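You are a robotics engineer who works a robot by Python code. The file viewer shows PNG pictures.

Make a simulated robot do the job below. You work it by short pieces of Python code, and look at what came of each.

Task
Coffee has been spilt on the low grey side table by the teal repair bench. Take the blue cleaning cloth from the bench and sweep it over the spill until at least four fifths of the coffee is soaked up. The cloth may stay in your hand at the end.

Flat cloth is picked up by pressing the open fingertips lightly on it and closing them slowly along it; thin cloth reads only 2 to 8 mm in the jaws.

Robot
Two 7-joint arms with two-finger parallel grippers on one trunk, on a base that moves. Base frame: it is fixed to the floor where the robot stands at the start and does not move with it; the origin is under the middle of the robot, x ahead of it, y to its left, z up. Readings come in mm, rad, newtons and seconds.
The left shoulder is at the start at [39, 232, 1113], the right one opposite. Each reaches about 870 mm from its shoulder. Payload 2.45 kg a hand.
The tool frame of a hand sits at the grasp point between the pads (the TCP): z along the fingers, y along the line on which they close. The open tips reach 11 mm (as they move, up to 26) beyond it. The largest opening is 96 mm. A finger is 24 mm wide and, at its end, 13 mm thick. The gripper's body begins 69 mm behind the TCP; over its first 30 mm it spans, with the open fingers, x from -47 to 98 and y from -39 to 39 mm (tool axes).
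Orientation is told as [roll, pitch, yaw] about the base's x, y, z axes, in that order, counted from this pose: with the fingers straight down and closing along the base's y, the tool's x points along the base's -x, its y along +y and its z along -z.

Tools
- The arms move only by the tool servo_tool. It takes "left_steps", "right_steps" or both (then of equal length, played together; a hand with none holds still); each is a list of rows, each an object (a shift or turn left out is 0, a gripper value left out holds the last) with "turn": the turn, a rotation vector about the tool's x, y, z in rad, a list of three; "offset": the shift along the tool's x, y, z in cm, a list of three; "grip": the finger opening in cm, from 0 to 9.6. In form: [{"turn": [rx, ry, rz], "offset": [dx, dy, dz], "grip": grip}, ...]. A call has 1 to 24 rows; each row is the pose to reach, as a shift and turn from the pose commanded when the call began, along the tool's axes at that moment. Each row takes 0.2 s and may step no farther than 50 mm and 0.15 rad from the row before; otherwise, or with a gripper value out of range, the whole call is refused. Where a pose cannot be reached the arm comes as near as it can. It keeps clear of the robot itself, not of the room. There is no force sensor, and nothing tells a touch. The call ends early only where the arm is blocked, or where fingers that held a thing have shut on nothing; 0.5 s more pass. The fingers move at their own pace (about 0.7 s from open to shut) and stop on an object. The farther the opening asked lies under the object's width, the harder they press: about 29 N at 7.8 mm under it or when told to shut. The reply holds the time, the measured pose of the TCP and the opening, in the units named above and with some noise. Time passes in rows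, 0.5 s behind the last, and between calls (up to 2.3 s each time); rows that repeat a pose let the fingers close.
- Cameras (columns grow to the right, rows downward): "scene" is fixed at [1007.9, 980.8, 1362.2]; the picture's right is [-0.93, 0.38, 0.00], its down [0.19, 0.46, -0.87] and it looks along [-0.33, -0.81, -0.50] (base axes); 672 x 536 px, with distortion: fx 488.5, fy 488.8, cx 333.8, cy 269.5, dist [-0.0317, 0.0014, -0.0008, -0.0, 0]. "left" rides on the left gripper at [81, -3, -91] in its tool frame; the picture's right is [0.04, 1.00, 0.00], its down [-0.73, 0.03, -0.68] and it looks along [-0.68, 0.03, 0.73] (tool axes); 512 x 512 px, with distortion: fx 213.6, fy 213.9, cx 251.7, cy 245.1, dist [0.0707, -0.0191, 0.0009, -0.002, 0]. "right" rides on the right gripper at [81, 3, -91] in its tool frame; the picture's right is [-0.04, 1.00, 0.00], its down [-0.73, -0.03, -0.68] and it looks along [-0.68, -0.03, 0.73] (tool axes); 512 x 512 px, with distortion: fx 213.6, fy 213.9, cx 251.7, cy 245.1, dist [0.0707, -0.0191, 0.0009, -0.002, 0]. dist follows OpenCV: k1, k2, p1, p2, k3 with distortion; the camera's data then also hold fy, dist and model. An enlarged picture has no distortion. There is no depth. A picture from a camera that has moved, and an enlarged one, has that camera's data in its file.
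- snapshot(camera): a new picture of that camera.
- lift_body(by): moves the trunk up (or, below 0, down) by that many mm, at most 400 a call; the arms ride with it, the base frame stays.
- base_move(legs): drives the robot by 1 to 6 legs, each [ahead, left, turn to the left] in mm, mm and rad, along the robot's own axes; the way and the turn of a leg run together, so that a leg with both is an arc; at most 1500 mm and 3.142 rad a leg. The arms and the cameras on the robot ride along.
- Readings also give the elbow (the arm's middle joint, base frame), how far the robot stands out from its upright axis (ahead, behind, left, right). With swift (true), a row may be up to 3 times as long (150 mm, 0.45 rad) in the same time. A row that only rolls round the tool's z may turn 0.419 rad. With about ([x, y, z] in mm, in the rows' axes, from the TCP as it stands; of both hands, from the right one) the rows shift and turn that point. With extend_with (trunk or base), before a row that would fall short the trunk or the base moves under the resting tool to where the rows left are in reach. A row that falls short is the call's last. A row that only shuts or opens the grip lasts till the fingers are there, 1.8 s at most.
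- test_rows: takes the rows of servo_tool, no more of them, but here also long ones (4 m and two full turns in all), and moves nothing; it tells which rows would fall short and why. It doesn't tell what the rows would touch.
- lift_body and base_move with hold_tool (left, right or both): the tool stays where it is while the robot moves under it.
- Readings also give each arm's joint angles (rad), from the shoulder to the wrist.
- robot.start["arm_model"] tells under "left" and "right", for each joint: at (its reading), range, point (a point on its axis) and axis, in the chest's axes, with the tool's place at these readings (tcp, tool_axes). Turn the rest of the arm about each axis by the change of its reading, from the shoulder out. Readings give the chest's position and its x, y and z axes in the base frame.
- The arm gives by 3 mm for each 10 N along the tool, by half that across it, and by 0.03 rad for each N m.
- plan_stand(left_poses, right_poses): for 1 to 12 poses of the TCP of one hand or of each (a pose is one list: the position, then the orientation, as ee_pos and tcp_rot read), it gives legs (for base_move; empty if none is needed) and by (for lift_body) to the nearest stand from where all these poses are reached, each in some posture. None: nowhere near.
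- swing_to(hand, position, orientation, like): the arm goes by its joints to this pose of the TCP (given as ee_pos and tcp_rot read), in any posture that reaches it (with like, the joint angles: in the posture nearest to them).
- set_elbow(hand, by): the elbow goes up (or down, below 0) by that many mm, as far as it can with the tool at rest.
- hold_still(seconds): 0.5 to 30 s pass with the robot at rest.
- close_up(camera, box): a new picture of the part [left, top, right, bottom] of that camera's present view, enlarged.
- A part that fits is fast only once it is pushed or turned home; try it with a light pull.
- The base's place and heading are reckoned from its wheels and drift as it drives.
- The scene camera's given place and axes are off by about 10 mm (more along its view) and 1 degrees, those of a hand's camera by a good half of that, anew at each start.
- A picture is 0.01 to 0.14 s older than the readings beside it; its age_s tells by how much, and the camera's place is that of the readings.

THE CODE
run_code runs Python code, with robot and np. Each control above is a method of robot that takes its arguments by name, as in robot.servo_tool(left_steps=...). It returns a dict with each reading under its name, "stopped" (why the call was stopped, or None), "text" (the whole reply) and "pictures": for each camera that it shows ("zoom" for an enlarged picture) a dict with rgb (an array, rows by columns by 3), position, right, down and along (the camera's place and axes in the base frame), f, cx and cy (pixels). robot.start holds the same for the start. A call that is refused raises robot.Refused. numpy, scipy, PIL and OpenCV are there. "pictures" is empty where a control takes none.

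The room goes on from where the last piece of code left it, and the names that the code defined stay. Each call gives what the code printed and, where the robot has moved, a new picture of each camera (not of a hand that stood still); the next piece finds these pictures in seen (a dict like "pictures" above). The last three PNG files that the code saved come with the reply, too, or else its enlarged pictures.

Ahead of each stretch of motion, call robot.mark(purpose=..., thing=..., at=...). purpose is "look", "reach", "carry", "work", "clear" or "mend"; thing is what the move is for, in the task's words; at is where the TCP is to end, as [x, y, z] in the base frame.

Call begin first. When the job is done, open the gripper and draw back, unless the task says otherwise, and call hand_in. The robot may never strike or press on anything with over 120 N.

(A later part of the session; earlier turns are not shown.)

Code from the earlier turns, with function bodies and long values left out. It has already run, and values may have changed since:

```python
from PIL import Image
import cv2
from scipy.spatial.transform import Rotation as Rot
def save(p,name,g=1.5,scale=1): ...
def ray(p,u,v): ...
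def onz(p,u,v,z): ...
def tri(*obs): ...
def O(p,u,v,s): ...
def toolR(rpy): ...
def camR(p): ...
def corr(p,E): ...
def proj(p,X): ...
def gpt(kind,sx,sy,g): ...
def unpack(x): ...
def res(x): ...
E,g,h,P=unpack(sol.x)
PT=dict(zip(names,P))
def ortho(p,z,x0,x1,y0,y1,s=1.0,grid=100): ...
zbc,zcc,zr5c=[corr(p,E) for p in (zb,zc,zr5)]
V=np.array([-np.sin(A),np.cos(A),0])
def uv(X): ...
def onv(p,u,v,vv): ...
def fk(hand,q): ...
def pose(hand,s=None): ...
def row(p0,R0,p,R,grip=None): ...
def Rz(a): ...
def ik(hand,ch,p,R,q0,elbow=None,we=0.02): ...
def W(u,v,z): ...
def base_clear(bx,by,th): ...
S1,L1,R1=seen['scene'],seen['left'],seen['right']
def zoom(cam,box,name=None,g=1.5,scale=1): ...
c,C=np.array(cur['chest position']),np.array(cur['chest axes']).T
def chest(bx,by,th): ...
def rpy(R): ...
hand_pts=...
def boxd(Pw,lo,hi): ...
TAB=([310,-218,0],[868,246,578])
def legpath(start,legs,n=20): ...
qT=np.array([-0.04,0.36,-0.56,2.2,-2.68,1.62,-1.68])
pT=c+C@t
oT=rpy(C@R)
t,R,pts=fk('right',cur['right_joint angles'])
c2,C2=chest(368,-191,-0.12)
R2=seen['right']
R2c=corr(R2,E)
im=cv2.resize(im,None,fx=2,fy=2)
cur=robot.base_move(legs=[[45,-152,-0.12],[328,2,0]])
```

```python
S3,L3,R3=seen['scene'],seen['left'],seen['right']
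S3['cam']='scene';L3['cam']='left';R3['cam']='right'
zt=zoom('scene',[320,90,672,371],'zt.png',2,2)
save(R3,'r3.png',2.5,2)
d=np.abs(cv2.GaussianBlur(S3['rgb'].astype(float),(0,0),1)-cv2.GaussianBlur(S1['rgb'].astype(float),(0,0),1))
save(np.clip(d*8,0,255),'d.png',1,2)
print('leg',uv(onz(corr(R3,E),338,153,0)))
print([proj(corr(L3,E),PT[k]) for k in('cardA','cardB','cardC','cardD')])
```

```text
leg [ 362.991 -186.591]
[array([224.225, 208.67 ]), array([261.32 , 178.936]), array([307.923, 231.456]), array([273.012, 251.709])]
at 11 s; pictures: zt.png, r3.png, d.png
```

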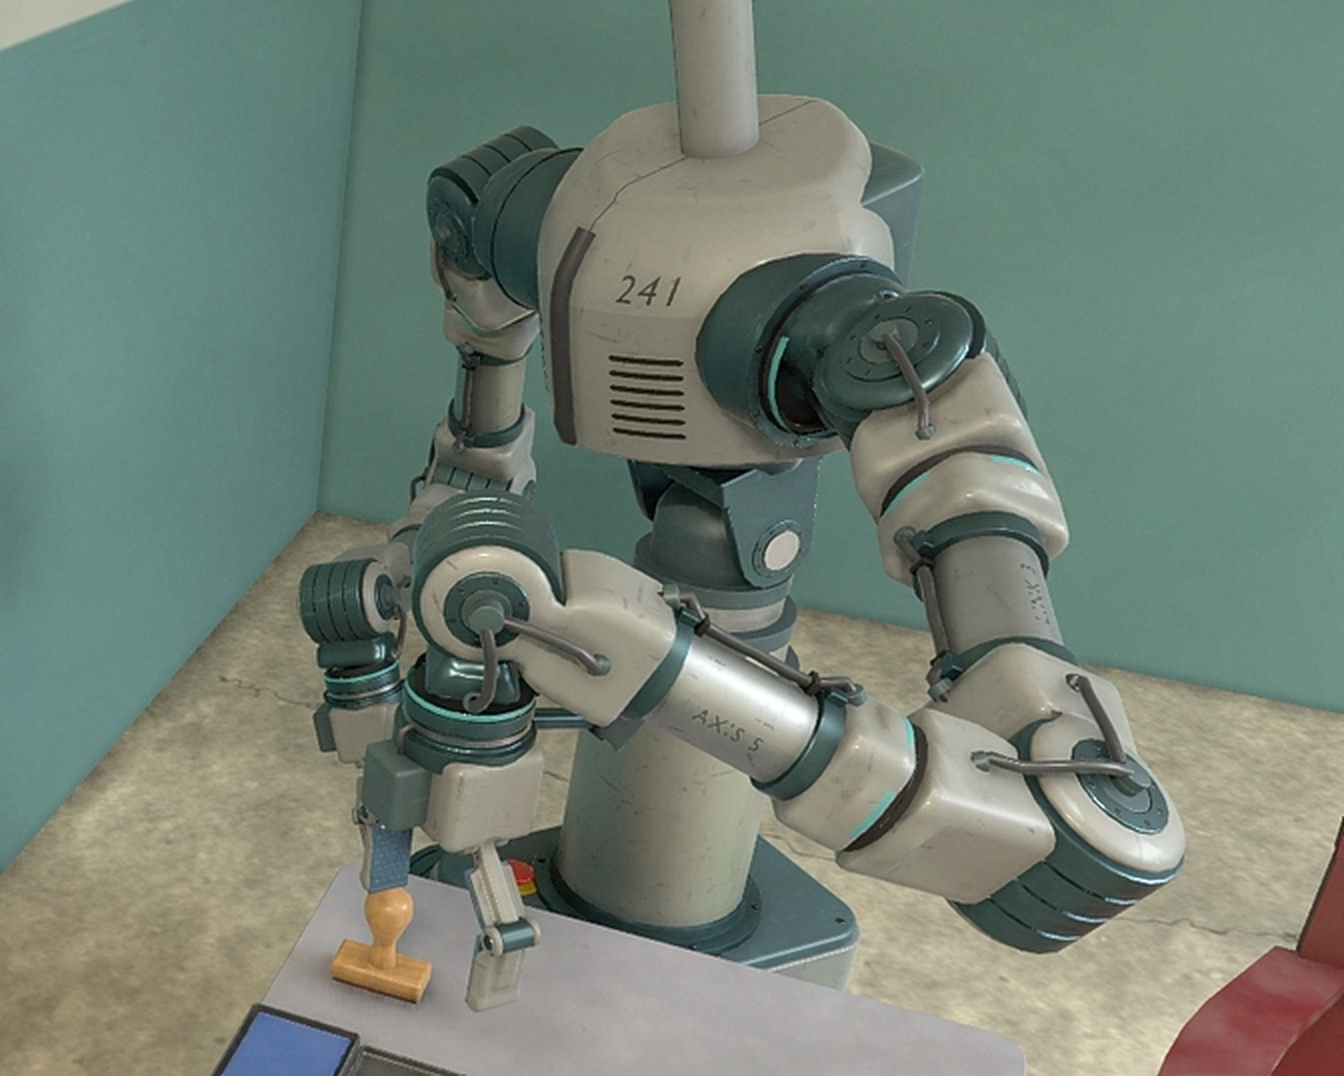

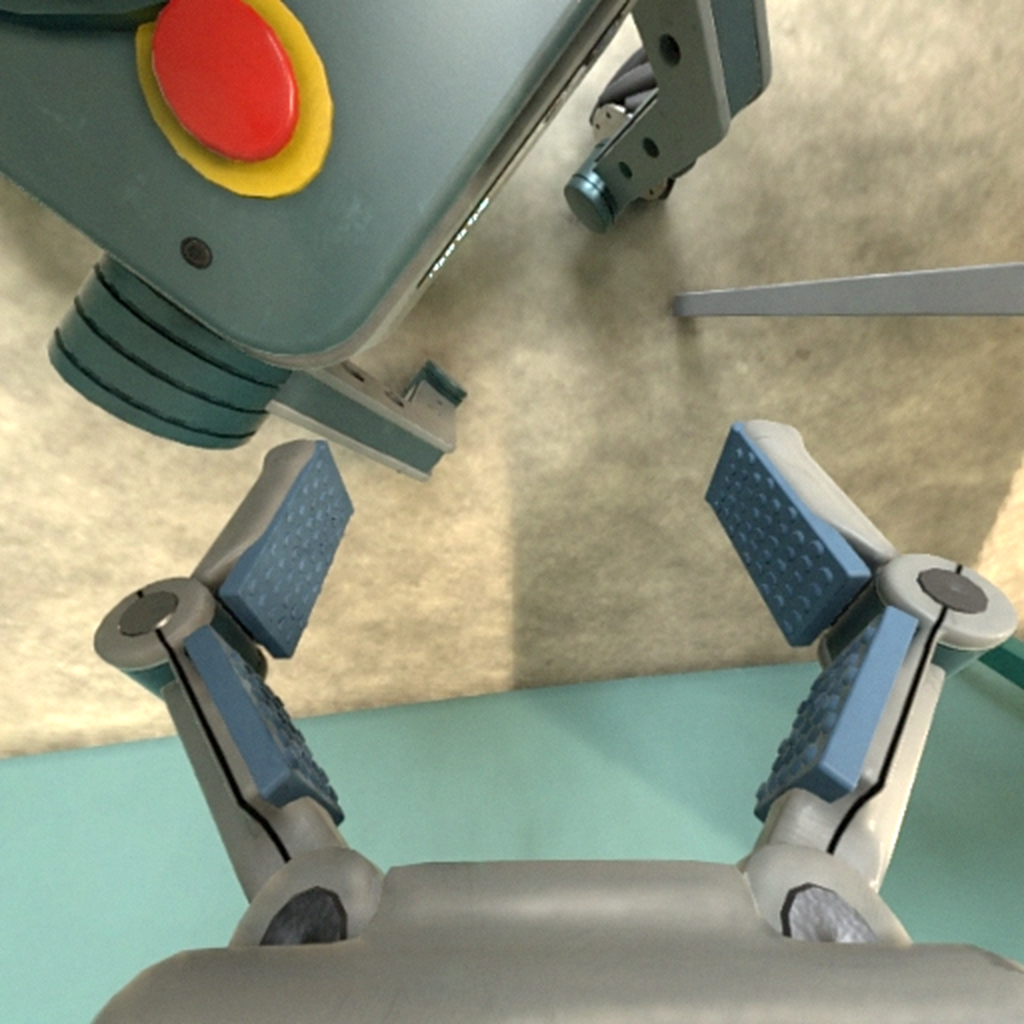

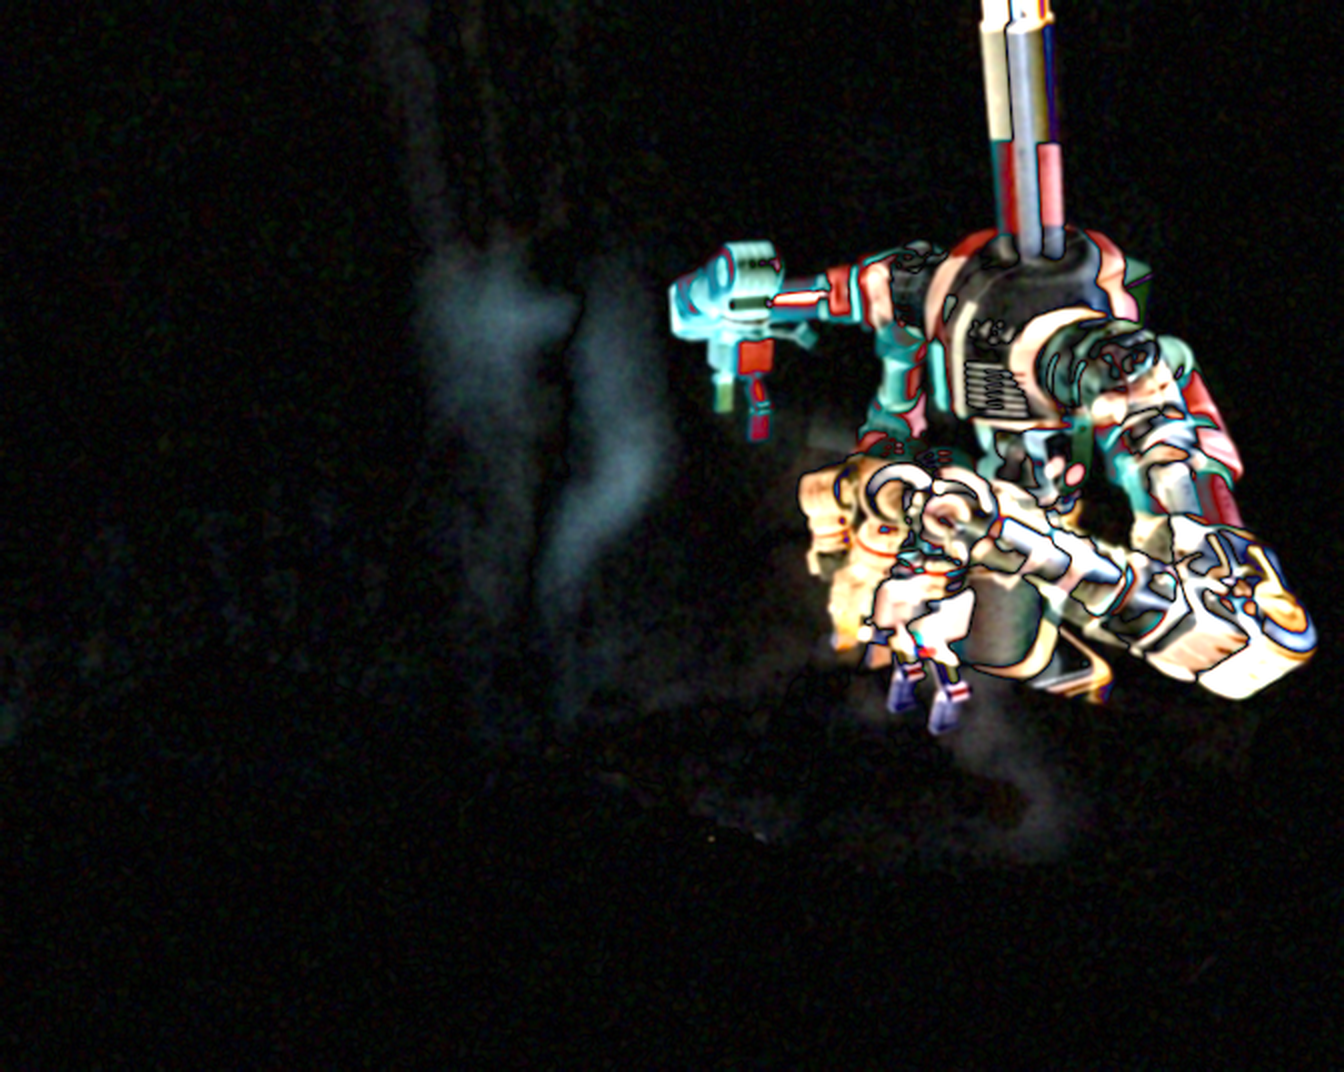

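```python
from scipy.spatial.transform import Slerp
def prof(n,a=0.25):
    t=(np.arange(n)+.5)/n; v=np.minimum(1,np.minimum(t,1-t)/a); return np.cumsum(v)/v.sum()
def slerp(Ra,Rb,s): return Ra@Rot.from_rotvec(s*Rot.from_matrix(Ra.T@Rb).as_rotvec()).as_matrix()
def curchest(): return np.array(cur['chest position']),np.array(cur['chest axes']).T
pl,Rl=pose('left'); pr,Rr=pose('right')
wl=pl-206*Rl[:,2]; wr=pr-206*Rr[:,2]
Rl2=toolR([0,-1.4,-1.35]); Rr2=toolR([0,0,-2.85])
PL=[];PR=[]
for s in prof(21):
    R=slerp(Rl,Rl2,s); PL.append((wl+206*R[:,2],R))
    R=slerp(Rr,Rr2,s); PR.append((wr+s*np.array([-15,-20,10])+206*R[:,2],R))
for hand,PP in(('left',PL),('right',PR)):
    q=np.array(cur[hand+'_joint angles'])
    for p,R in PP[2::3]:
        q,e,pts=ik(hand,curchest(),p,R,q); H=p+hand_pts@R.T
        print(hand,p.round(),q,round(e,1),boxd(H,*TAB).min().round(),H[:,2].min().round())
ls=[row(pl,Rl,p,R) for p,R in PL]; rs=[row(pr,Rr,p,R) for p,R in PR]
print(robot.test_rows(left_steps=ls,right_steps=rs)['text'])
```

```text
left [531. 343. 773.] [ 1.129  1.02  -0.516  1.829  1.303 -1.941  0.494] 0.0 181.0 759.0
left [563. 307. 783.] [ 1.091  0.982 -0.447  1.829  1.329 -1.756  0.322] 0.0 181.0 759.0
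left [589. 262. 808.] [ 1.045  0.919 -0.351  1.829  1.4   -1.572  0.108] 0.0 201.0 779.0
left [599. 218. 846.] [ 1.005  0.837 -0.248  1.829  1.513 -1.441 -0.124] 0.0 238.0 816.0
left [591. 182. 891.] [ 0.976  0.737 -0.141  1.829  1.663 -1.377 -0.369] 0.0 266.0 844.0
left [572. 160. 931.] [ 0.964  0.643 -0.054  1.829  1.81  -1.376 -0.572] 0.0 280.0 858.0
left [563. 155. 944.] [ 0.963  0.612 -0.026  1.829  1.864 -1.384 -0.637] 0.0 286.0 864.0
right [ 227. -110.  468.] [-0.067  0.324 -0.527  2.209 -2.719  1.632 -1.612] 0.0 151.0 447.0
right [ 238. -118.  467.] [-0.128  0.237 -0.443  2.221 -2.829  1.634 -1.396] 0.0 154.0 449.0
right [ 247. -134.  465.] [-0.085  0.347 -0.517  2.235 -2.852  1.58  -0.896] 0.0 154.0 451.0
right [ 251. -153.  464.] [ 0.013  0.508 -0.658  2.248 -2.852  1.55  -0.322] 0.0 152.0 448.0
right [ 248. -174.  463.] [ 0.1    0.616 -0.775  2.261 -2.852  1.573  0.197] 0.0 166.0 449.0
right [ 241. -191.  464.] [ 0.124  0.653 -0.81   2.272 -2.852  1.628  0.564] 0.0 192.0 452.0
right [ 237. -196.  464.] [ 0.121  0.657 -0.808  2.276 -2.852  1.651  0.675] 0.0 204.0 453.0
every row is in reach
at 11 s; pictures: scene
```

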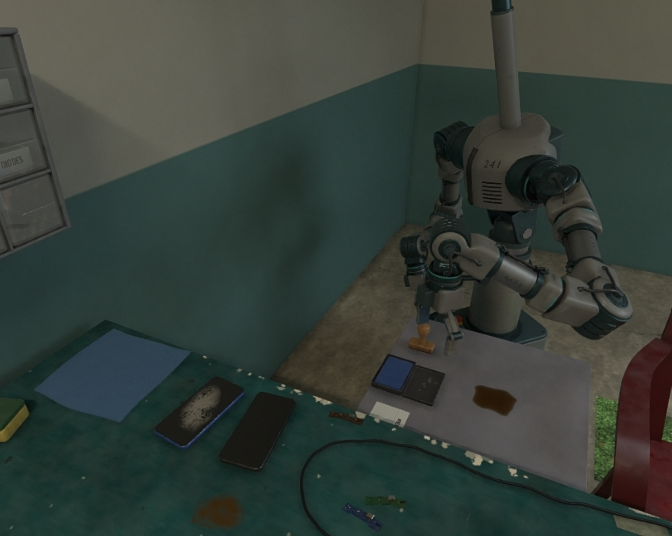

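```python
robot.mark(purpose='look',thing='what blocked the robot on the way to the cloth',at=[float(x) for x in PL[-1][0].round()])
cur=robot.servo_tool(left_steps=ls); print(cur['stopped'],cur['text'])
L4=robot.snapshot(camera='left')['pictures']['left']; L4['cam']='left'; save(L4,'l4.png',1.6,2)
```

```text
None time: 15.7
left_ee_pos: [562.2, 156.1, 941.4]
left_tcp_rot: [-0.012, -1.4, -1.345]
left_width: 96.0
left_joint angles: [0.97, 0.73, -0.126, 1.847, 1.963, -1.267, -0.67]
left_elbow: [279.2, 426.0, 775.8]
right_ee_pos: [225.0, -107.2, 466.6]
right_tcp_rot: [0.145, 0.34, -0.754]
right_width: 96.0
right_joint angles: [-0.051, 0.356, -0.552, 2.211, -2.684, 1.628, -1.688]
right_elbow: [-8.7, -364.8, 644.9]
left joints allow a turn about the tool's z of: [2.443, -4.189]
trunk travel left (down, up): [-132.0, 434.0]
robot x, y, heading: [5.1, -27.2, -0.016]
stands out: [612.0, 293.0, 536.0, 410.0]
chest position: [72.6, -28.2, 964.6]
chest axes: [[0.9532, -0.019, -0.3016], [0.0195, 0.9998, -0.0013], [0.3016, -0.0047, 0.9534]]
at 16 s; pictures: scene, left, l4.png
```

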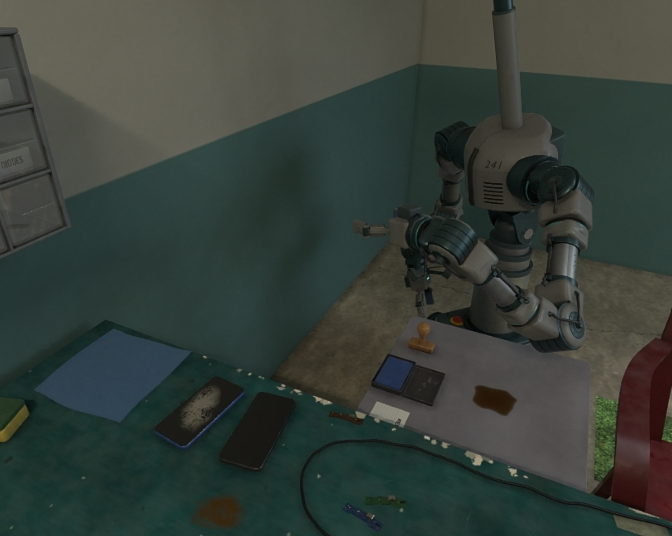

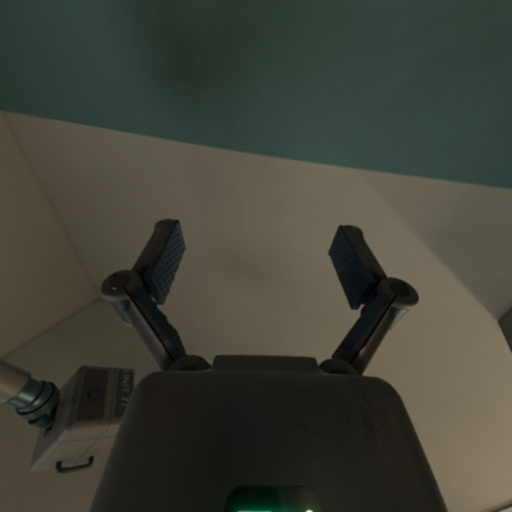

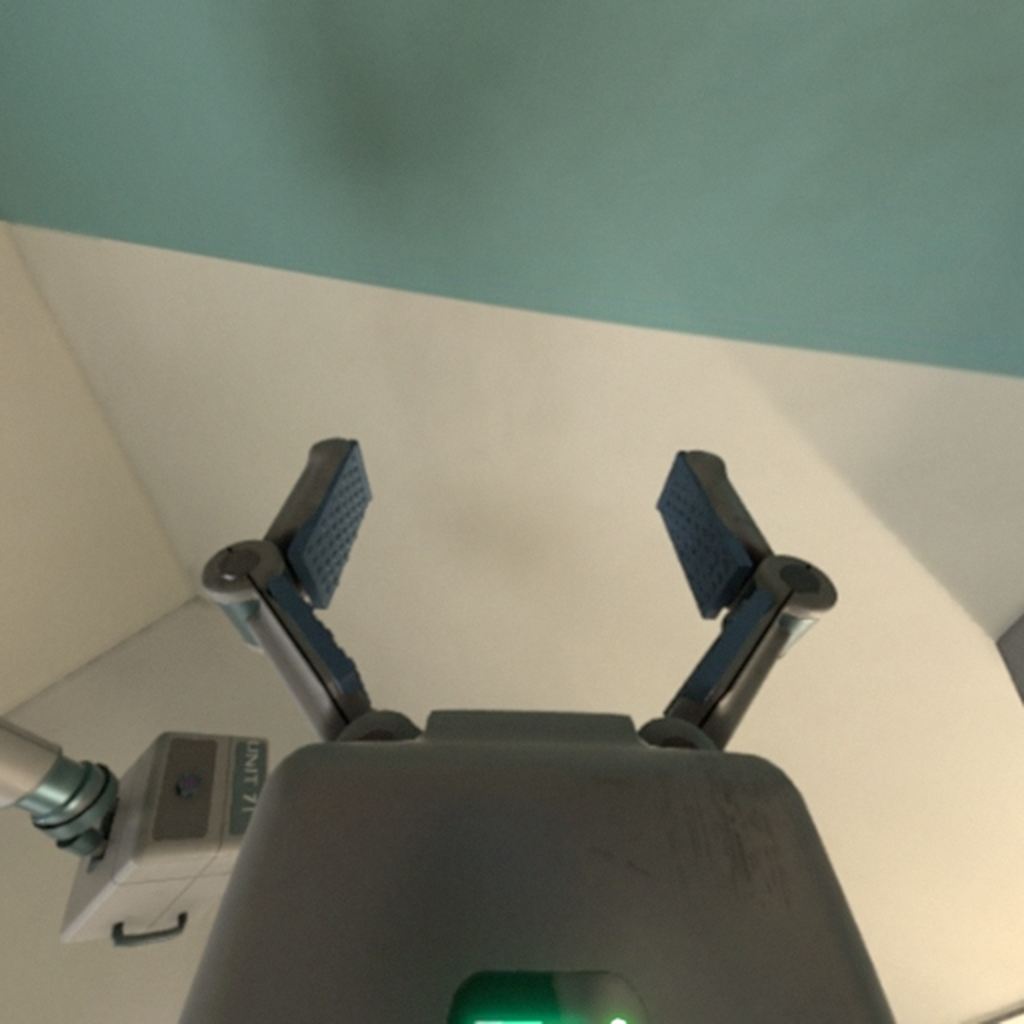

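```python
L4c=corr(L4,E)
for n,(u,v) in {'head fr-bottom-right':(165,732),'head fr-bottom-left':(135,860),'head top right':(266,740),'mast collar':(30,780)}.items():
    o,d=ray(L4c,u/2,v/2); print(n,[(o+d*(y-o[1])/d[1]).round().tolist() for y in (-130,-100,-32,40,70)])
c,C=curchest(); qR=np.array(cur['right_joint angles'])
for dq in ([0,0,0,0,0,0,1.3],[0,0,0,0,0,0,1.7],[0,0,0,0,0,0,2.1],[0,0,0.25,0,-0.1,0,2.1],[0,0,0.4,0,-0.1,0,2.1],[0,0,0.5,0,0,0,1.0]):
    t,R,pts=fk('right',qR+dq); cam=c+C@(t+R@[70,0,-74]); Rw=C@R
    P_={**R3,'position':cam,'right':Rw@[0,1,0],'down':Rw@[-.73,0,-.68],'along':Rw@[-.68,0,.73]}
    sh=[(cam+(np.array(h)-cam)*cam[2]/(cam[2]-h[2]))[:2].round().tolist() for h in ([135,-228,350],[50,-226,350],[-135,-224,350])]
    print(dq,(c+C@t).round(),cam.round(),'hip shadow',sh,proj(P_,np.array([[-230,-300,0],[0,-300,0],[230,-300,0]])).round().tolist())
zq=zoom('scene',[400,250,580,394],'zq.png',2.5,1.5)
```

```text
head fr-bottom-right [[195.0, -130.0, 1456.0], [221.0, -100.0, 1411.0], [280.0, -32.0, 1308.0], [342.0, 40.0, 1199.0], [368.0, 70.0, 1154.0]]
head fr-bottom-left [[54.0, -130.0, 1772.0], [91.0, -100.0, 1702.0], [174.0, -32.0, 1544.0], [262.0, 40.0, 1377.0], [299.0, 70.0, 1307.0]]
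head top right [[296.0, -130.0, 1520.0], [314.0, -100.0, 1470.0], [355.0, -32.0, 1356.0], [399.0, 40.0, 1235.0], [417.0, 70.0, 1185.0]]
mast collar [[37.0, -130.0, 1502.0], [75.0, -100.0, 1453.0], [161.0, -32.0, 1342.0], [253.0, 40.0, 1225.0], [291.0, 70.0, 1176.0]]
[0, 0, 0, 0, 0, 0, 1.3] [ 220. -110.  470.] [266. -76. 555.] hip shadow [[-89.0, -487.0], [-319.0, -482.0], [-820.0, -476.0]] [[204.0, 262.0], [261.0, 244.0], [340.0, 220.0]]
[0, 0, 0, 0, 0, 0, 1.7] [ 220. -110.  470.] [286. -93. 546.] hip shadow [[-135.0, -469.0], [-372.0, -464.0], [-888.0, -458.0]] [[262.0, 267.0], [311.0, 234.0], [393.0, 179.0]]
[0, 0, 0, 0, 0, 0, 2.1] [ 220. -110.  470.] [ 298. -116.  536.] hip shadow [[-172.0, -439.0], [-417.0, -433.0], [-950.0, -427.0]] [[320.0, 257.0], [363.0, 206.0], [450.0, 106.0]]
[0, 0, 0.25, 0, -0.1, 0, 2.1] [ 296. -207.  472.] [ 362. -218.  549.] hip shadow [[-266.0, -246.0], [-500.0, -241.0], [-1011.0, -235.0]] [[293.0, 279.0], [306.0, 227.0], [328.0, 144.0]]
[0, 0, 0.4, 0, -0.1, 0, 2.1] [ 325. -261.  482.] [ 385. -276.  563.] hip shadow [[-276.0, -149.0], [-501.0, -144.0], [-990.0, -138.0]] [[290.0, 289.0], [292.0, 239.0], [296.0, 162.0]]
[0, 0, 0.5, 0, 0, 0, 1.0] [ 335. -279.  493.] [ 364. -236.  581.] hip shadow [[-213.0, -216.0], [-427.0, -211.0], [-893.0, -206.0]] [[109.0, 263.0], [161.0, 224.0], [222.0, 177.0]]
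at 16 s; pictures: zq.png
```

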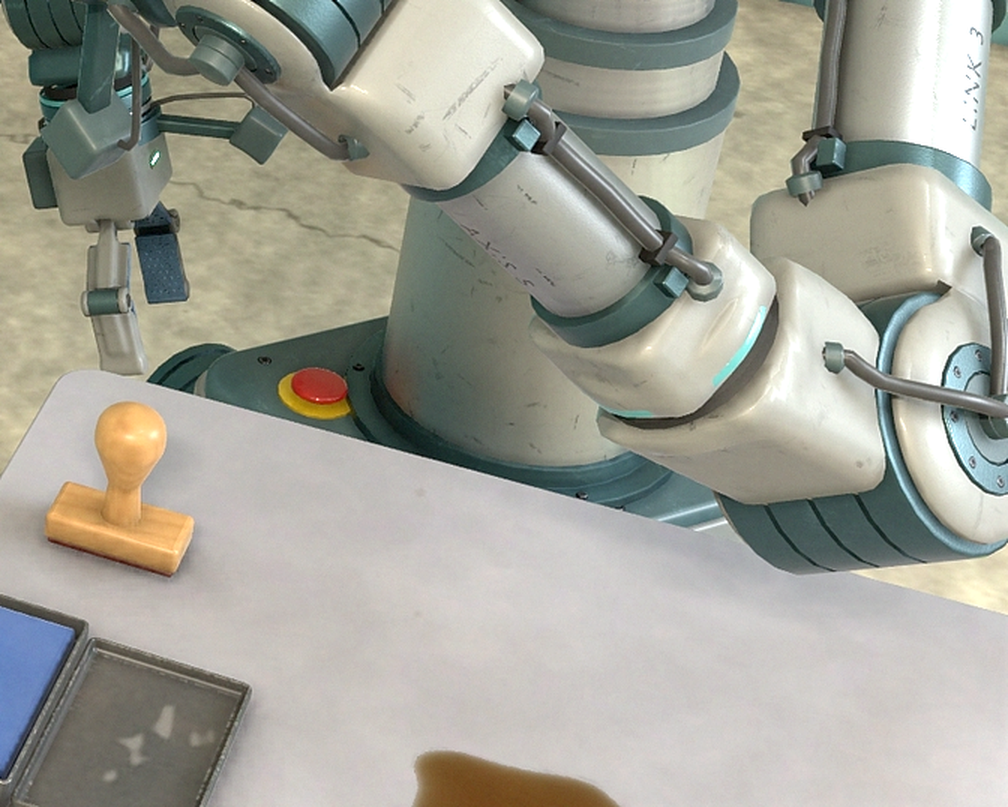

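```python
qR_tuck=qR.copy()
def swingq(hand,q):
    c,C=curchest(); t,R,pts=fk(hand,q)
    return robot.swing_to(hand=hand,position=[float(x) for x in c+C@t],orientation=[float(x) for x in rpy(C@R)],like=[float(x) for x in q])
robot.mark(purpose='look',thing='what blocked the robot on the way to the cloth',at=[325.,-261.,482.])
cur=swingq('right',qR+np.array([0,0,0.4,0,-0.1,0,2.2])); print(cur['stopped'],cur['text'])
R5=robot.snapshot(camera='right')['pictures']['right']; R5['cam']='right'; save(R5,'r5.png',2.2,2)
```

```text
None time: 18.6
left_ee_pos: [561.0, 156.1, 942.9]
left_tcp_rot: [-0.01, -1.4, -1.345]
left_width: 96.0
left_joint angles: [0.976, 0.73, -0.127, 1.843, 1.965, -1.269, -0.67]
left_elbow: [283.5, 426.2, 777.3]
right_ee_pos: [325.1, -260.4, 481.7]
right_tcp_rot: [-0.143, 0.097, 2.946]
right_width: 96.0
right_joint angles: [-0.058, 0.386, -0.159, 2.231, -2.766, 1.621, 0.541]
right_elbow: [-2.4, -381.7, 647.0]
trunk travel left (down, up): [-132.0, 434.0]
robot x, y, heading: [5.1, -27.2, -0.016]
stands out: [613.0, 293.0, 536.0, 426.0]
chest position: [74.5, -27.6, 964.5]
chest axes: [[0.9529, -0.0188, -0.3028], [0.0195, 0.9998, -0.0007], [0.3027, -0.0052, 0.9531]]
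at 19 s; pictures: scene, right, r5.png
```

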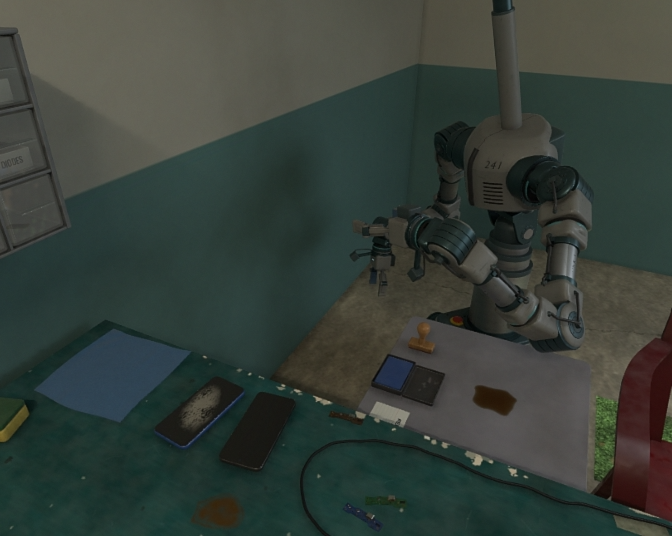

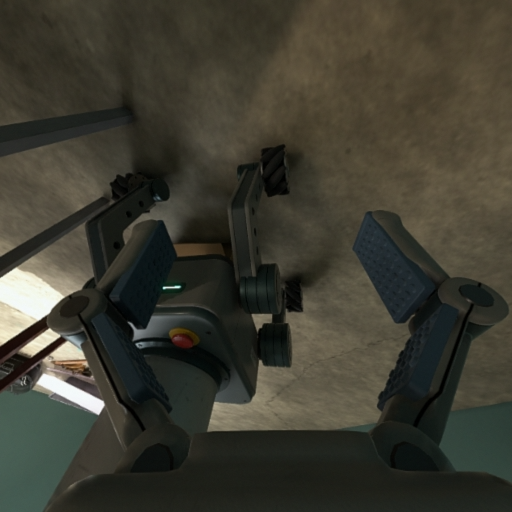

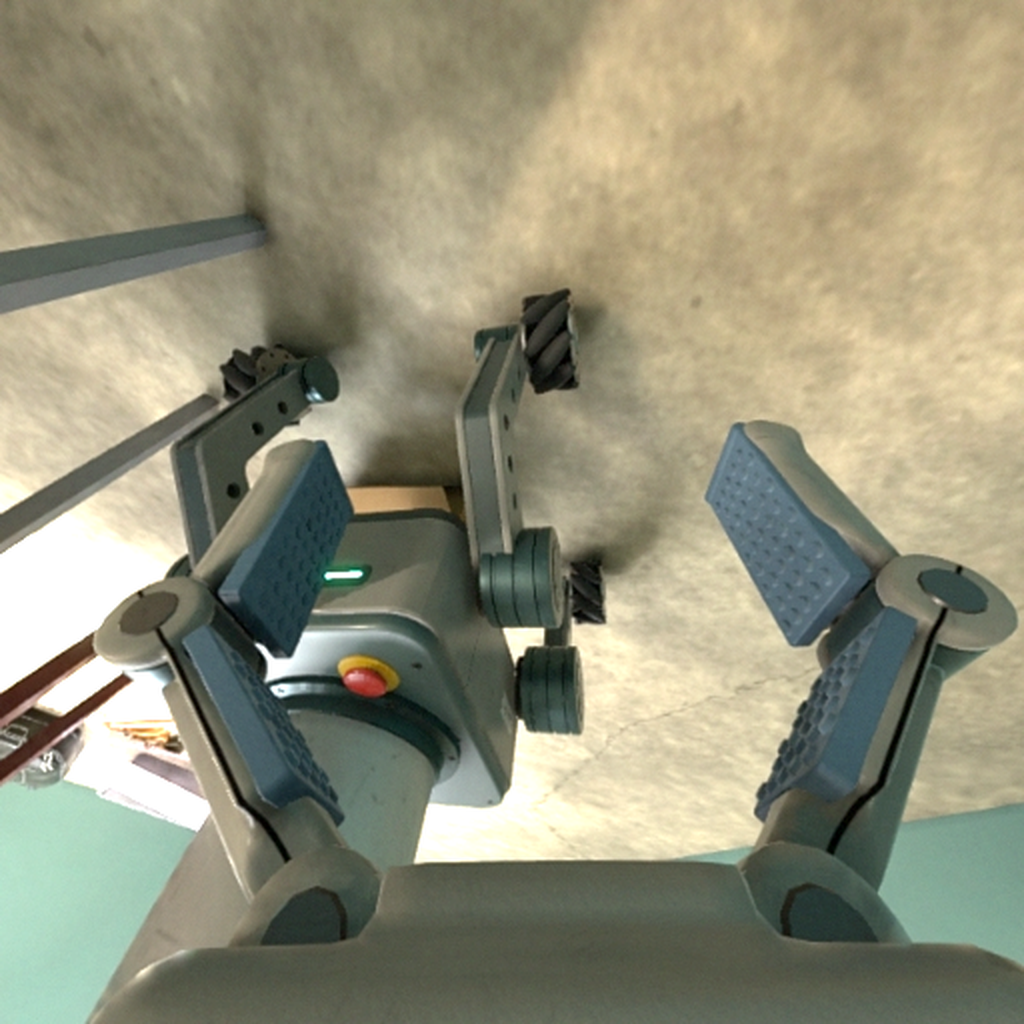

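```python
zu=zoom('right',[150,200,270,320],'zu.png',3,2)
zw=zoom('right',[70,140,190,260],'zw.png',3,2)
zx=zoom('right',[0,280,150,430],'zx.png',1.3,2)
R5c=corr(R5,E)
for z in (0,30,60,100): print(z,[onz(R5c,u/2,v/2,z).round().tolist() for u,v in [(350,487),(443,487),(452,512),(440,508)]])
print('legs',uv(onz(R5c,260/2,228/2,0)),uv(onz(R5c,214/2,398/2,0)))
print('wheels',[onz(R5c,u/2,v/2,60).round().tolist() for u,v in [(570,290),(578,340),(605,590)]])
```

```text
0 [[21.0, 166.0, 0.0], [1.0, -2.0, 0.0], [-54.0, -1.0, 0.0], [-43.0, 18.0, 0.0]]
30 [[41.0, 142.0, 30.0], [21.0, -17.0, 30.0], [-31.0, -16.0, 30.0], [-20.0, 2.0, 30.0]]
60 [[60.0, 119.0, 60.0], [42.0, -32.0, 60.0], [-8.0, -31.0, 60.0], [3.0, -14.0, 60.0]]
100 [[86.0, 87.0, 100.0], [69.0, -52.0, 100.0], [24.0, -51.0, 100.0], [33.0, -35.0, 100.0]]
legs [ 364.235 -191.312] [364.691  90.282]
wheels [[277.0, -256.0, 60.0], [224.0, -258.0, 60.0], [-204.0, -250.0, 60.0]]
at 19 s; pictures: zu.png, zw.png, zx.png
```

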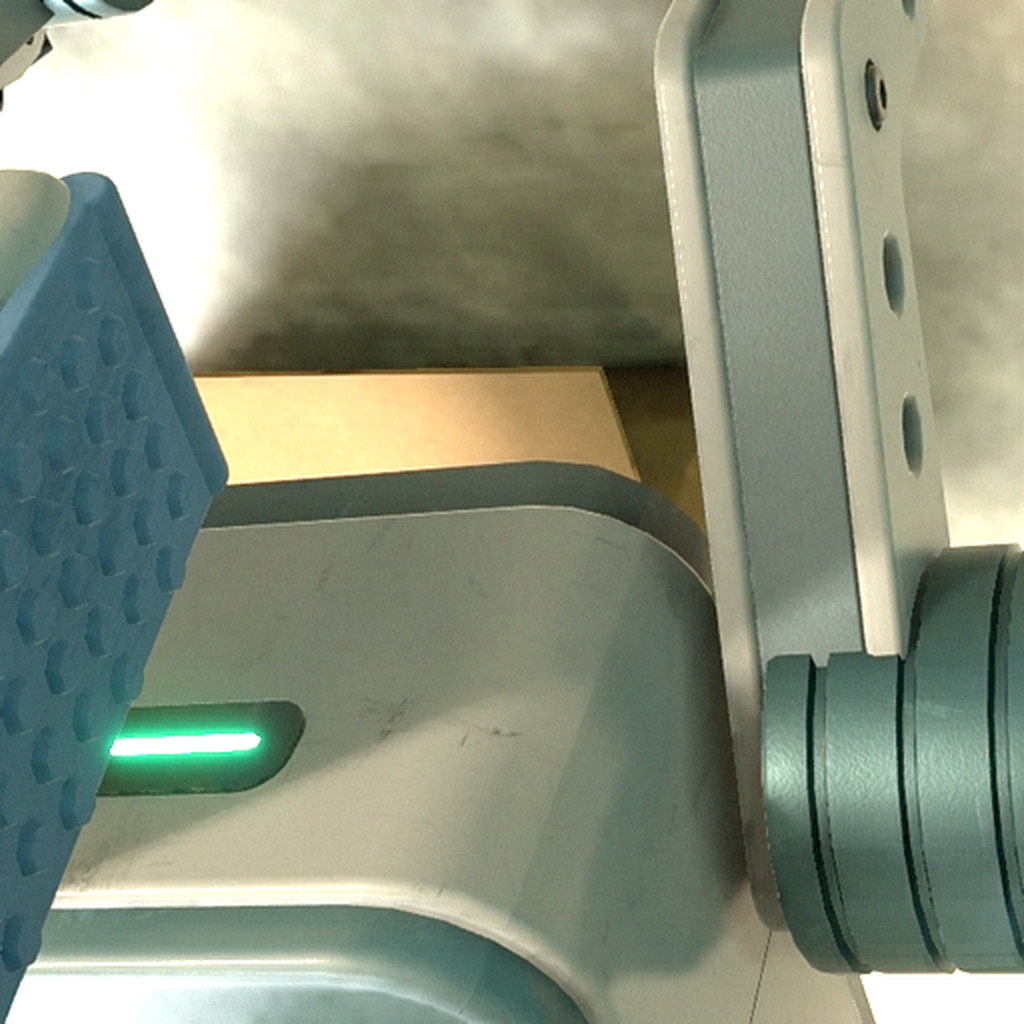

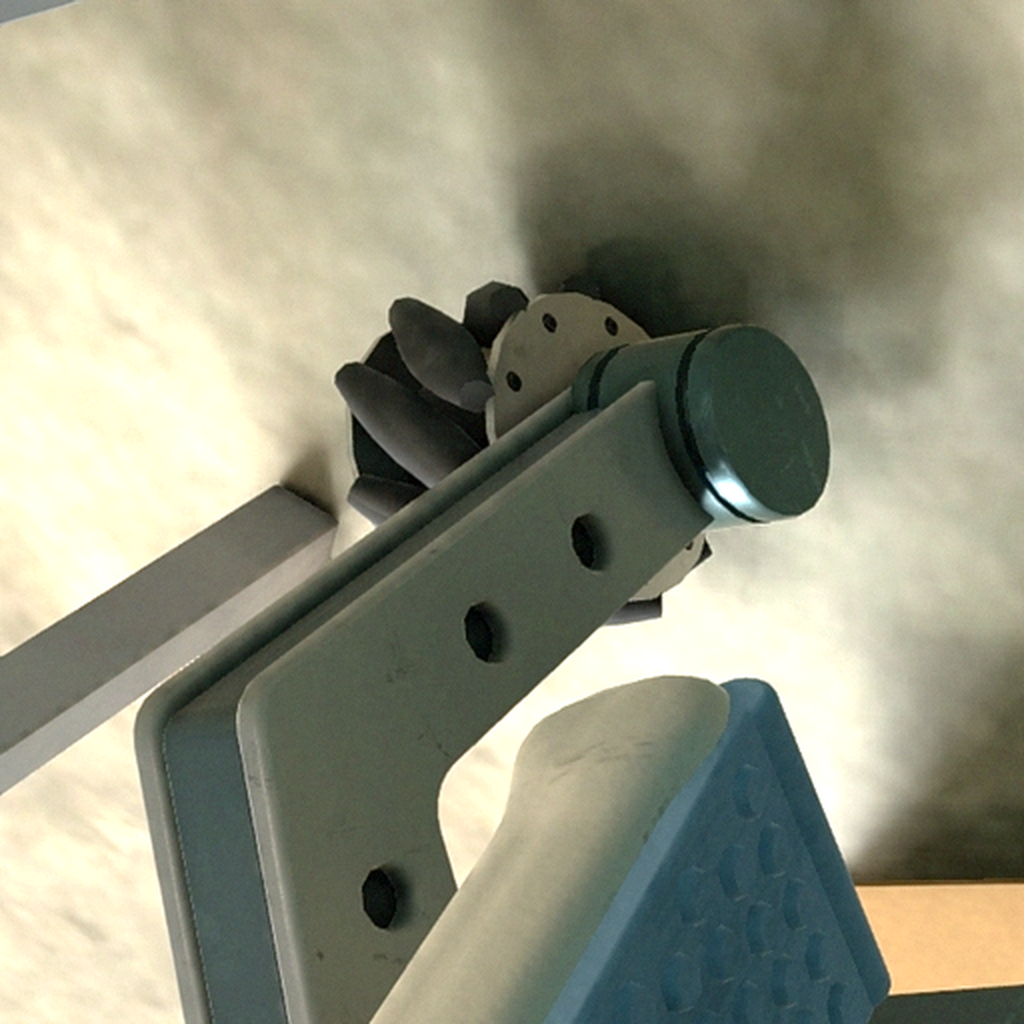

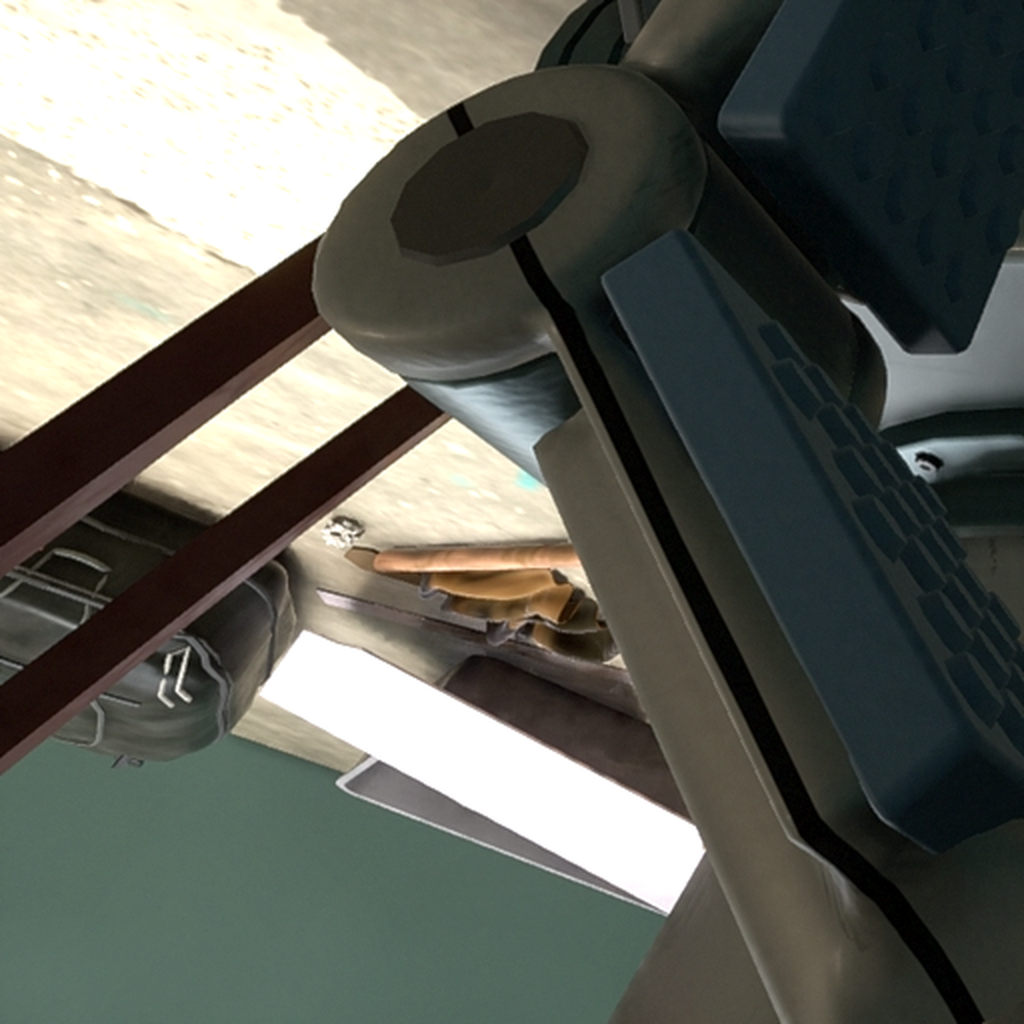

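```python
zuc=corr(zu,E); zwc=corr(zw,E)
for z in (0,50,100,150): print(z,[onz(*O(zuc,u,v,2),z)[:2].round().tolist() for u,v in [(195,377),(603,368),(637,480),(686,367)]])
print('leg foot',[ (onz(*O(zwc,u,v,2),0).round(),uv(onz(*O(zwc,u,v,2),0)).round()) for u,v in [(280,485),(335,520)]])
for z in (50,65,80): print('motor cap',z,onz(*O(zwc,765,420,2),z).round())
o,d=ray(*O(zuc,400,470,2)); print('chassis bottom',[(o+d*(x-o[0])/d[0]).round() for x in (120,135,150)])
zu2=zoom('right',[170,215,250,295],'zu.png',2,2)
zw2=zoom('right',[235,200,345,310],'zw.png',2,2)
zx2=zoom('right',[70,190,170,290],'zx.png',1.2,2)
```

```text
0 [[20.0, 174.0], [4.0, -2.0], [-54.0, 1.0], [-0.0, -36.0]]
50 [[53.0, 134.0], [37.0, -27.0], [-15.0, -24.0], [34.0, -58.0]]
100 [[85.0, 93.0], [71.0, -52.0], [24.0, -49.0], [68.0, -80.0]]
150 [[117.0, 53.0], [105.0, -77.0], [63.0, -74.0], [102.0, -102.0]]
leg foot [(array([222., 318.,   0.]), array([377.,  89.])), (array([206., 305.,   0.]), array([356.,  90.]))]
motor cap 50 [228.  80.  50.]
motor cap 65 [233.  69.  65.]
motor cap 80 [238.  59.  80.]
chassis bottom [array([120., -41., 210.]), array([135., -54., 230.]), array([150., -68., 250.])]
at 19 s; pictures: zu.png, zw.png, zx.png
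```

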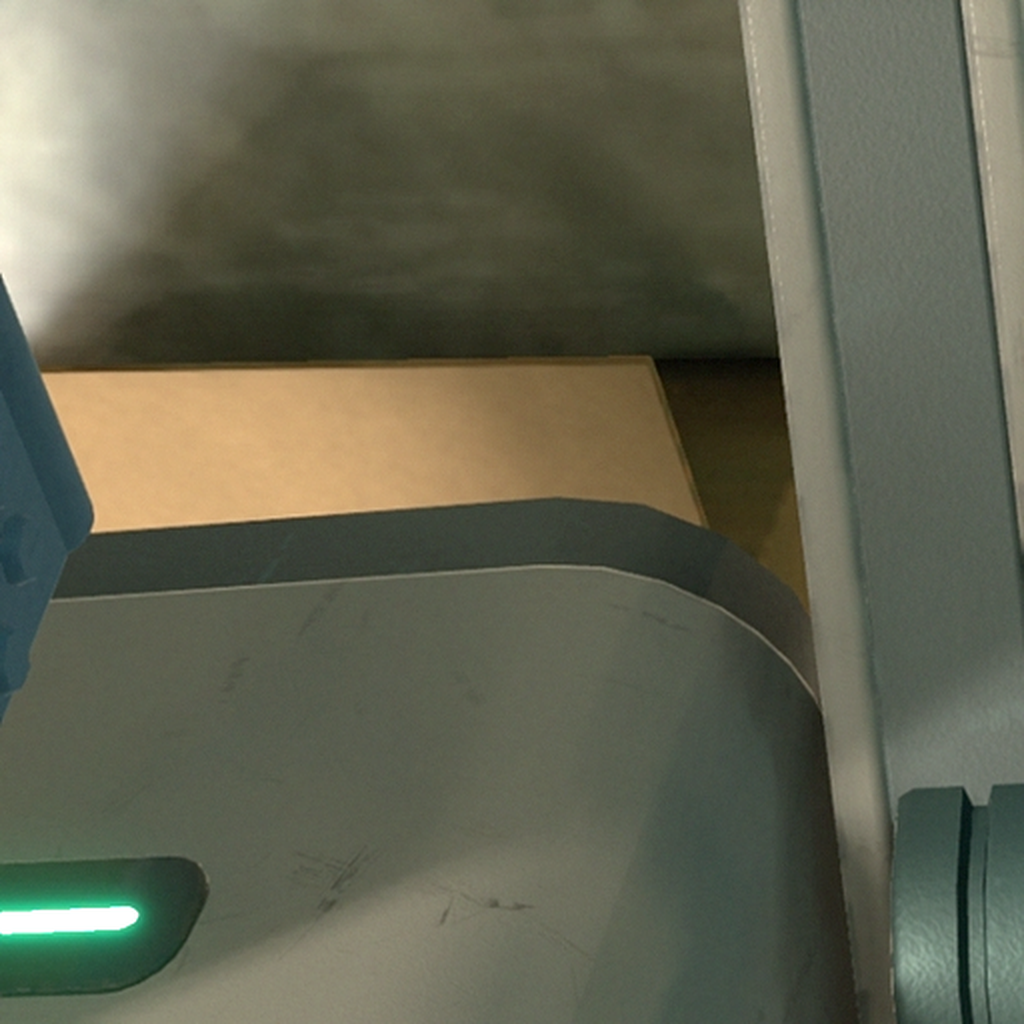

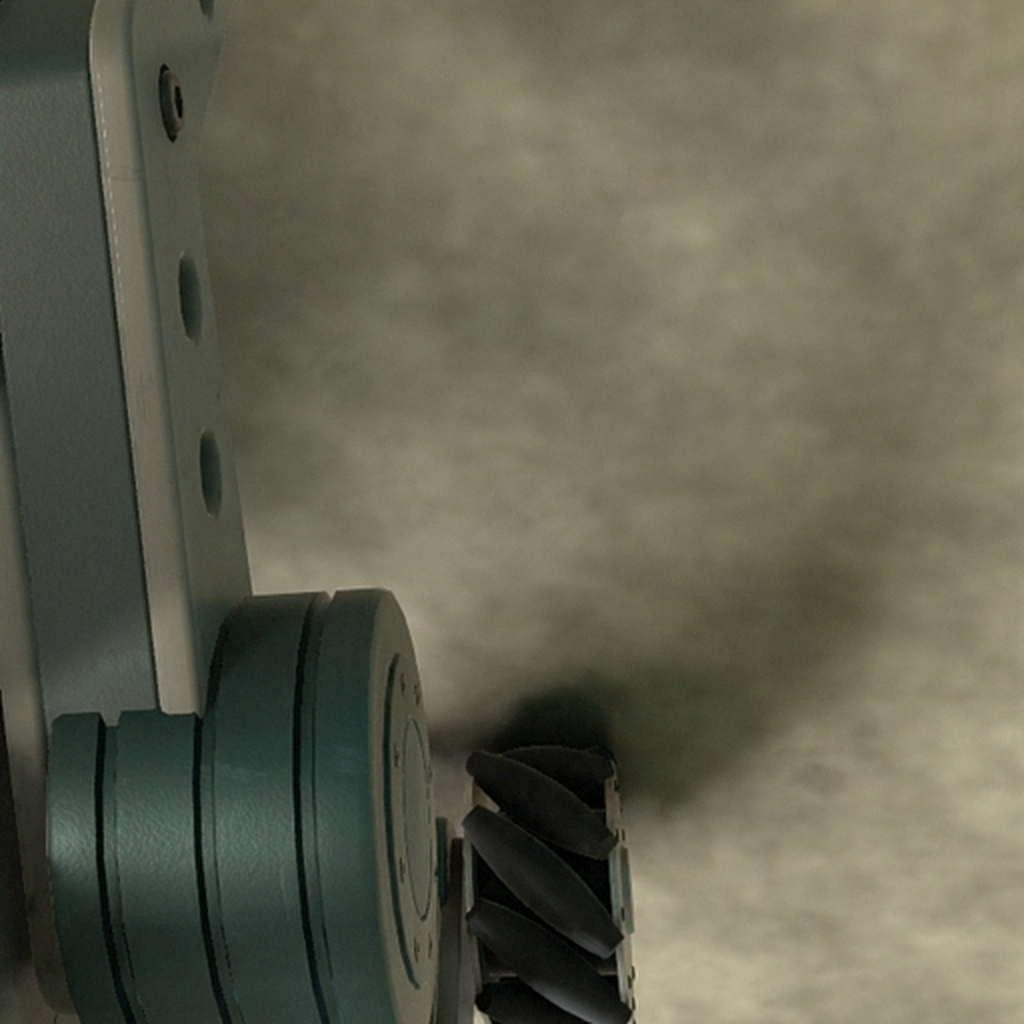

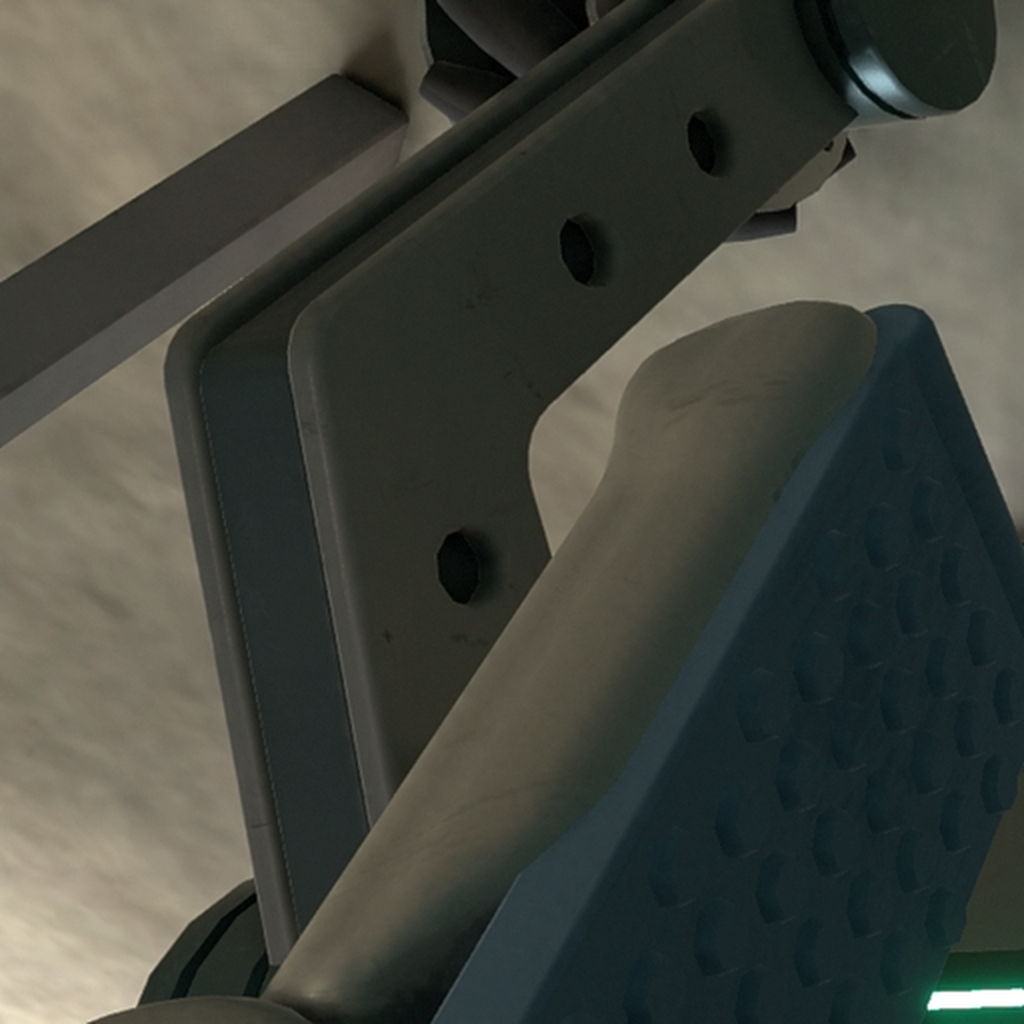

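```python
q0=np.array(cur['right_joint angles']); c,C=curchest()
camR_tool=np.array([70,0,-74.])
for camp,pt,yw in [((20,-420,225),-0.8,1.75),((40,-420,235),-0.7,1.8)]:
    Rt=toolR([0,pt,yw]); p=np.array(camp)-Rt@camR_tool
    for qi in (q0,[0.1,0.3,0,0.6,-1.5,1.2,0],[0.1,0.3,0,0.6,-2,1.2,1.5],[0.1,0.3,0.5,0.6,-2.5,1.2,1.5]):
        q,e,pts=ik('right',(c,C),p,Rt,np.array(qi,float)); print(p.round(),q,round(e,1),pts[3].round(),pts[5].round())
```

```text
[   2. -320.  224.] [-0.162  0.185  0.429  0.82  -2.132  1.32   0.238] 0.0 [ -42. -334.  649.] [  28. -466.  368.]
[   2. -320.  224.] [-0.201  0.389 -0.069  0.82  -1.657  1.107  0.314] 0.0 [ -45. -387.  667.] [  28. -466.  368.]
[   2. -320.  224.] [-0.2    0.326  0.085  0.82  -1.803  1.175  0.302] 0.0 [ -48. -371.  662.] [  28. -466.  368.]
[   2. -320.  224.] [-0.158  0.176  0.451  0.82  -2.153  1.329  0.232] 0.0 [ -42. -332.  648.] [  28. -466.  368.]
[  17. -321.  223.] [-0.215  0.164  0.38   0.985 -2.192  1.258  0.339] 0.0 [ -59. -326.  654.] [  47. -451.  382.]
[  17. -321.  223.] [-0.252  0.394 -0.071  0.985 -1.787  1.028  0.451] 0.0 [ -60. -388.  675.] [  47. -451.  382.]
[  17. -321.  223.] [-0.254  0.348  0.019  0.985 -1.867  1.076  0.436] 0.0 [ -62. -376.  671.] [  47. -451.  382.]
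[  17. -321.  223.] [-0.218  0.171  0.367  0.985 -2.179  1.251  0.344] 0.0 [ -60. -328.  655.] [  47. -451.  382.]
at 19 s; pictures: none, as the robot has not moved
```

```python
Rt=toolR([0,-0.72,1.75]); p=np.array([20,-450,228])-Rt@camR_tool
qv,e,pts=ik('right',(c,C),p,Rt,np.array([-0.22,0.3,0.2,0.9,-2.0,1.2,0.4]))
mx=-1e9
for s in np.linspace(0,1,9):
    t,R,pts=fk('right',q0+(qv-q0)*s); H=c+(t+hand_pts@R.T)@C.T
    m=(H[:,0]<300)&(H[:,2]<400); y=H[m,1].max() if m.any() else -1e9; mx=max(mx,y); print((c+C@t).round(),round(y))
if e<1 and mx<-262:
    robot.mark(purpose='look',thing='cardboard box under the base, on the way to the cloth',at=[float(x) for x in p.round()])
    cur=swingq('right',qv); print(cur['stopped'],cur['text'])
    R6=robot.snapshot(camera='right')['pictures']['right']; R6['cam']='right'; save(R6,'r6.png',2.2,2)
```

```text
[ 324. -261.  486.] -1000000000
[ 303. -277.  433.] -1000000000
[ 275. -292.  385.] -230
[ 240. -307.  342.] -246
[ 199. -320.  306.] -263
[ 155. -331.  275.] -279
[ 107. -340.  251.] -295
[  56. -347.  232.] -310
[   2. -350.  219.] -323
at 19 s; pictures: none, as the robot has not moved
```

```python
robot.mark(purpose='look',thing='cardboard box under the base, on the way to the cloth',at=[float(x) for x in p.round()])
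cur=swingq('right',qv); print(cur['stopped'],cur['text'])
R6=robot.snapshot(camera='right')['pictures']['right']; R6['cam']='right'; save(R6,'r6.png',2.2,2)
```

```text
None time: 21.3
left_ee_pos: [561.1, 155.6, 942.7]
left_tcp_rot: [-0.011, -1.397, -1.342]
left_width: 96.0
left_joint angles: [0.976, 0.728, -0.129, 1.84, 1.963, -1.271, -0.672]
left_elbow: [283.5, 426.2, 777.3]
right_ee_pos: [2.5, -350.0, 219.7]
right_tcp_rot: [0.005, -0.722, 1.75]
right_width: 96.0
right_joint angles: [-0.209, 0.302, 0.227, 0.836, -1.932, 1.183, 0.288]
right_elbow: [-53.3, -364.7, 660.4]
trunk travel left (down, up): [-132.0, 434.0]
robot x, y, heading: [5.0, -27.2, -0.016]
stands out: [613.0, 293.0, 535.0, 520.0]
chest position: [72.6, -29.0, 963.8]
chest axes: [[0.9534, -0.0187, -0.3012], [0.0195, 0.9998, -0.0002], [0.3011, -0.0057, 0.9536]]
at 21 s; pictures: scene, right, r6.png
```

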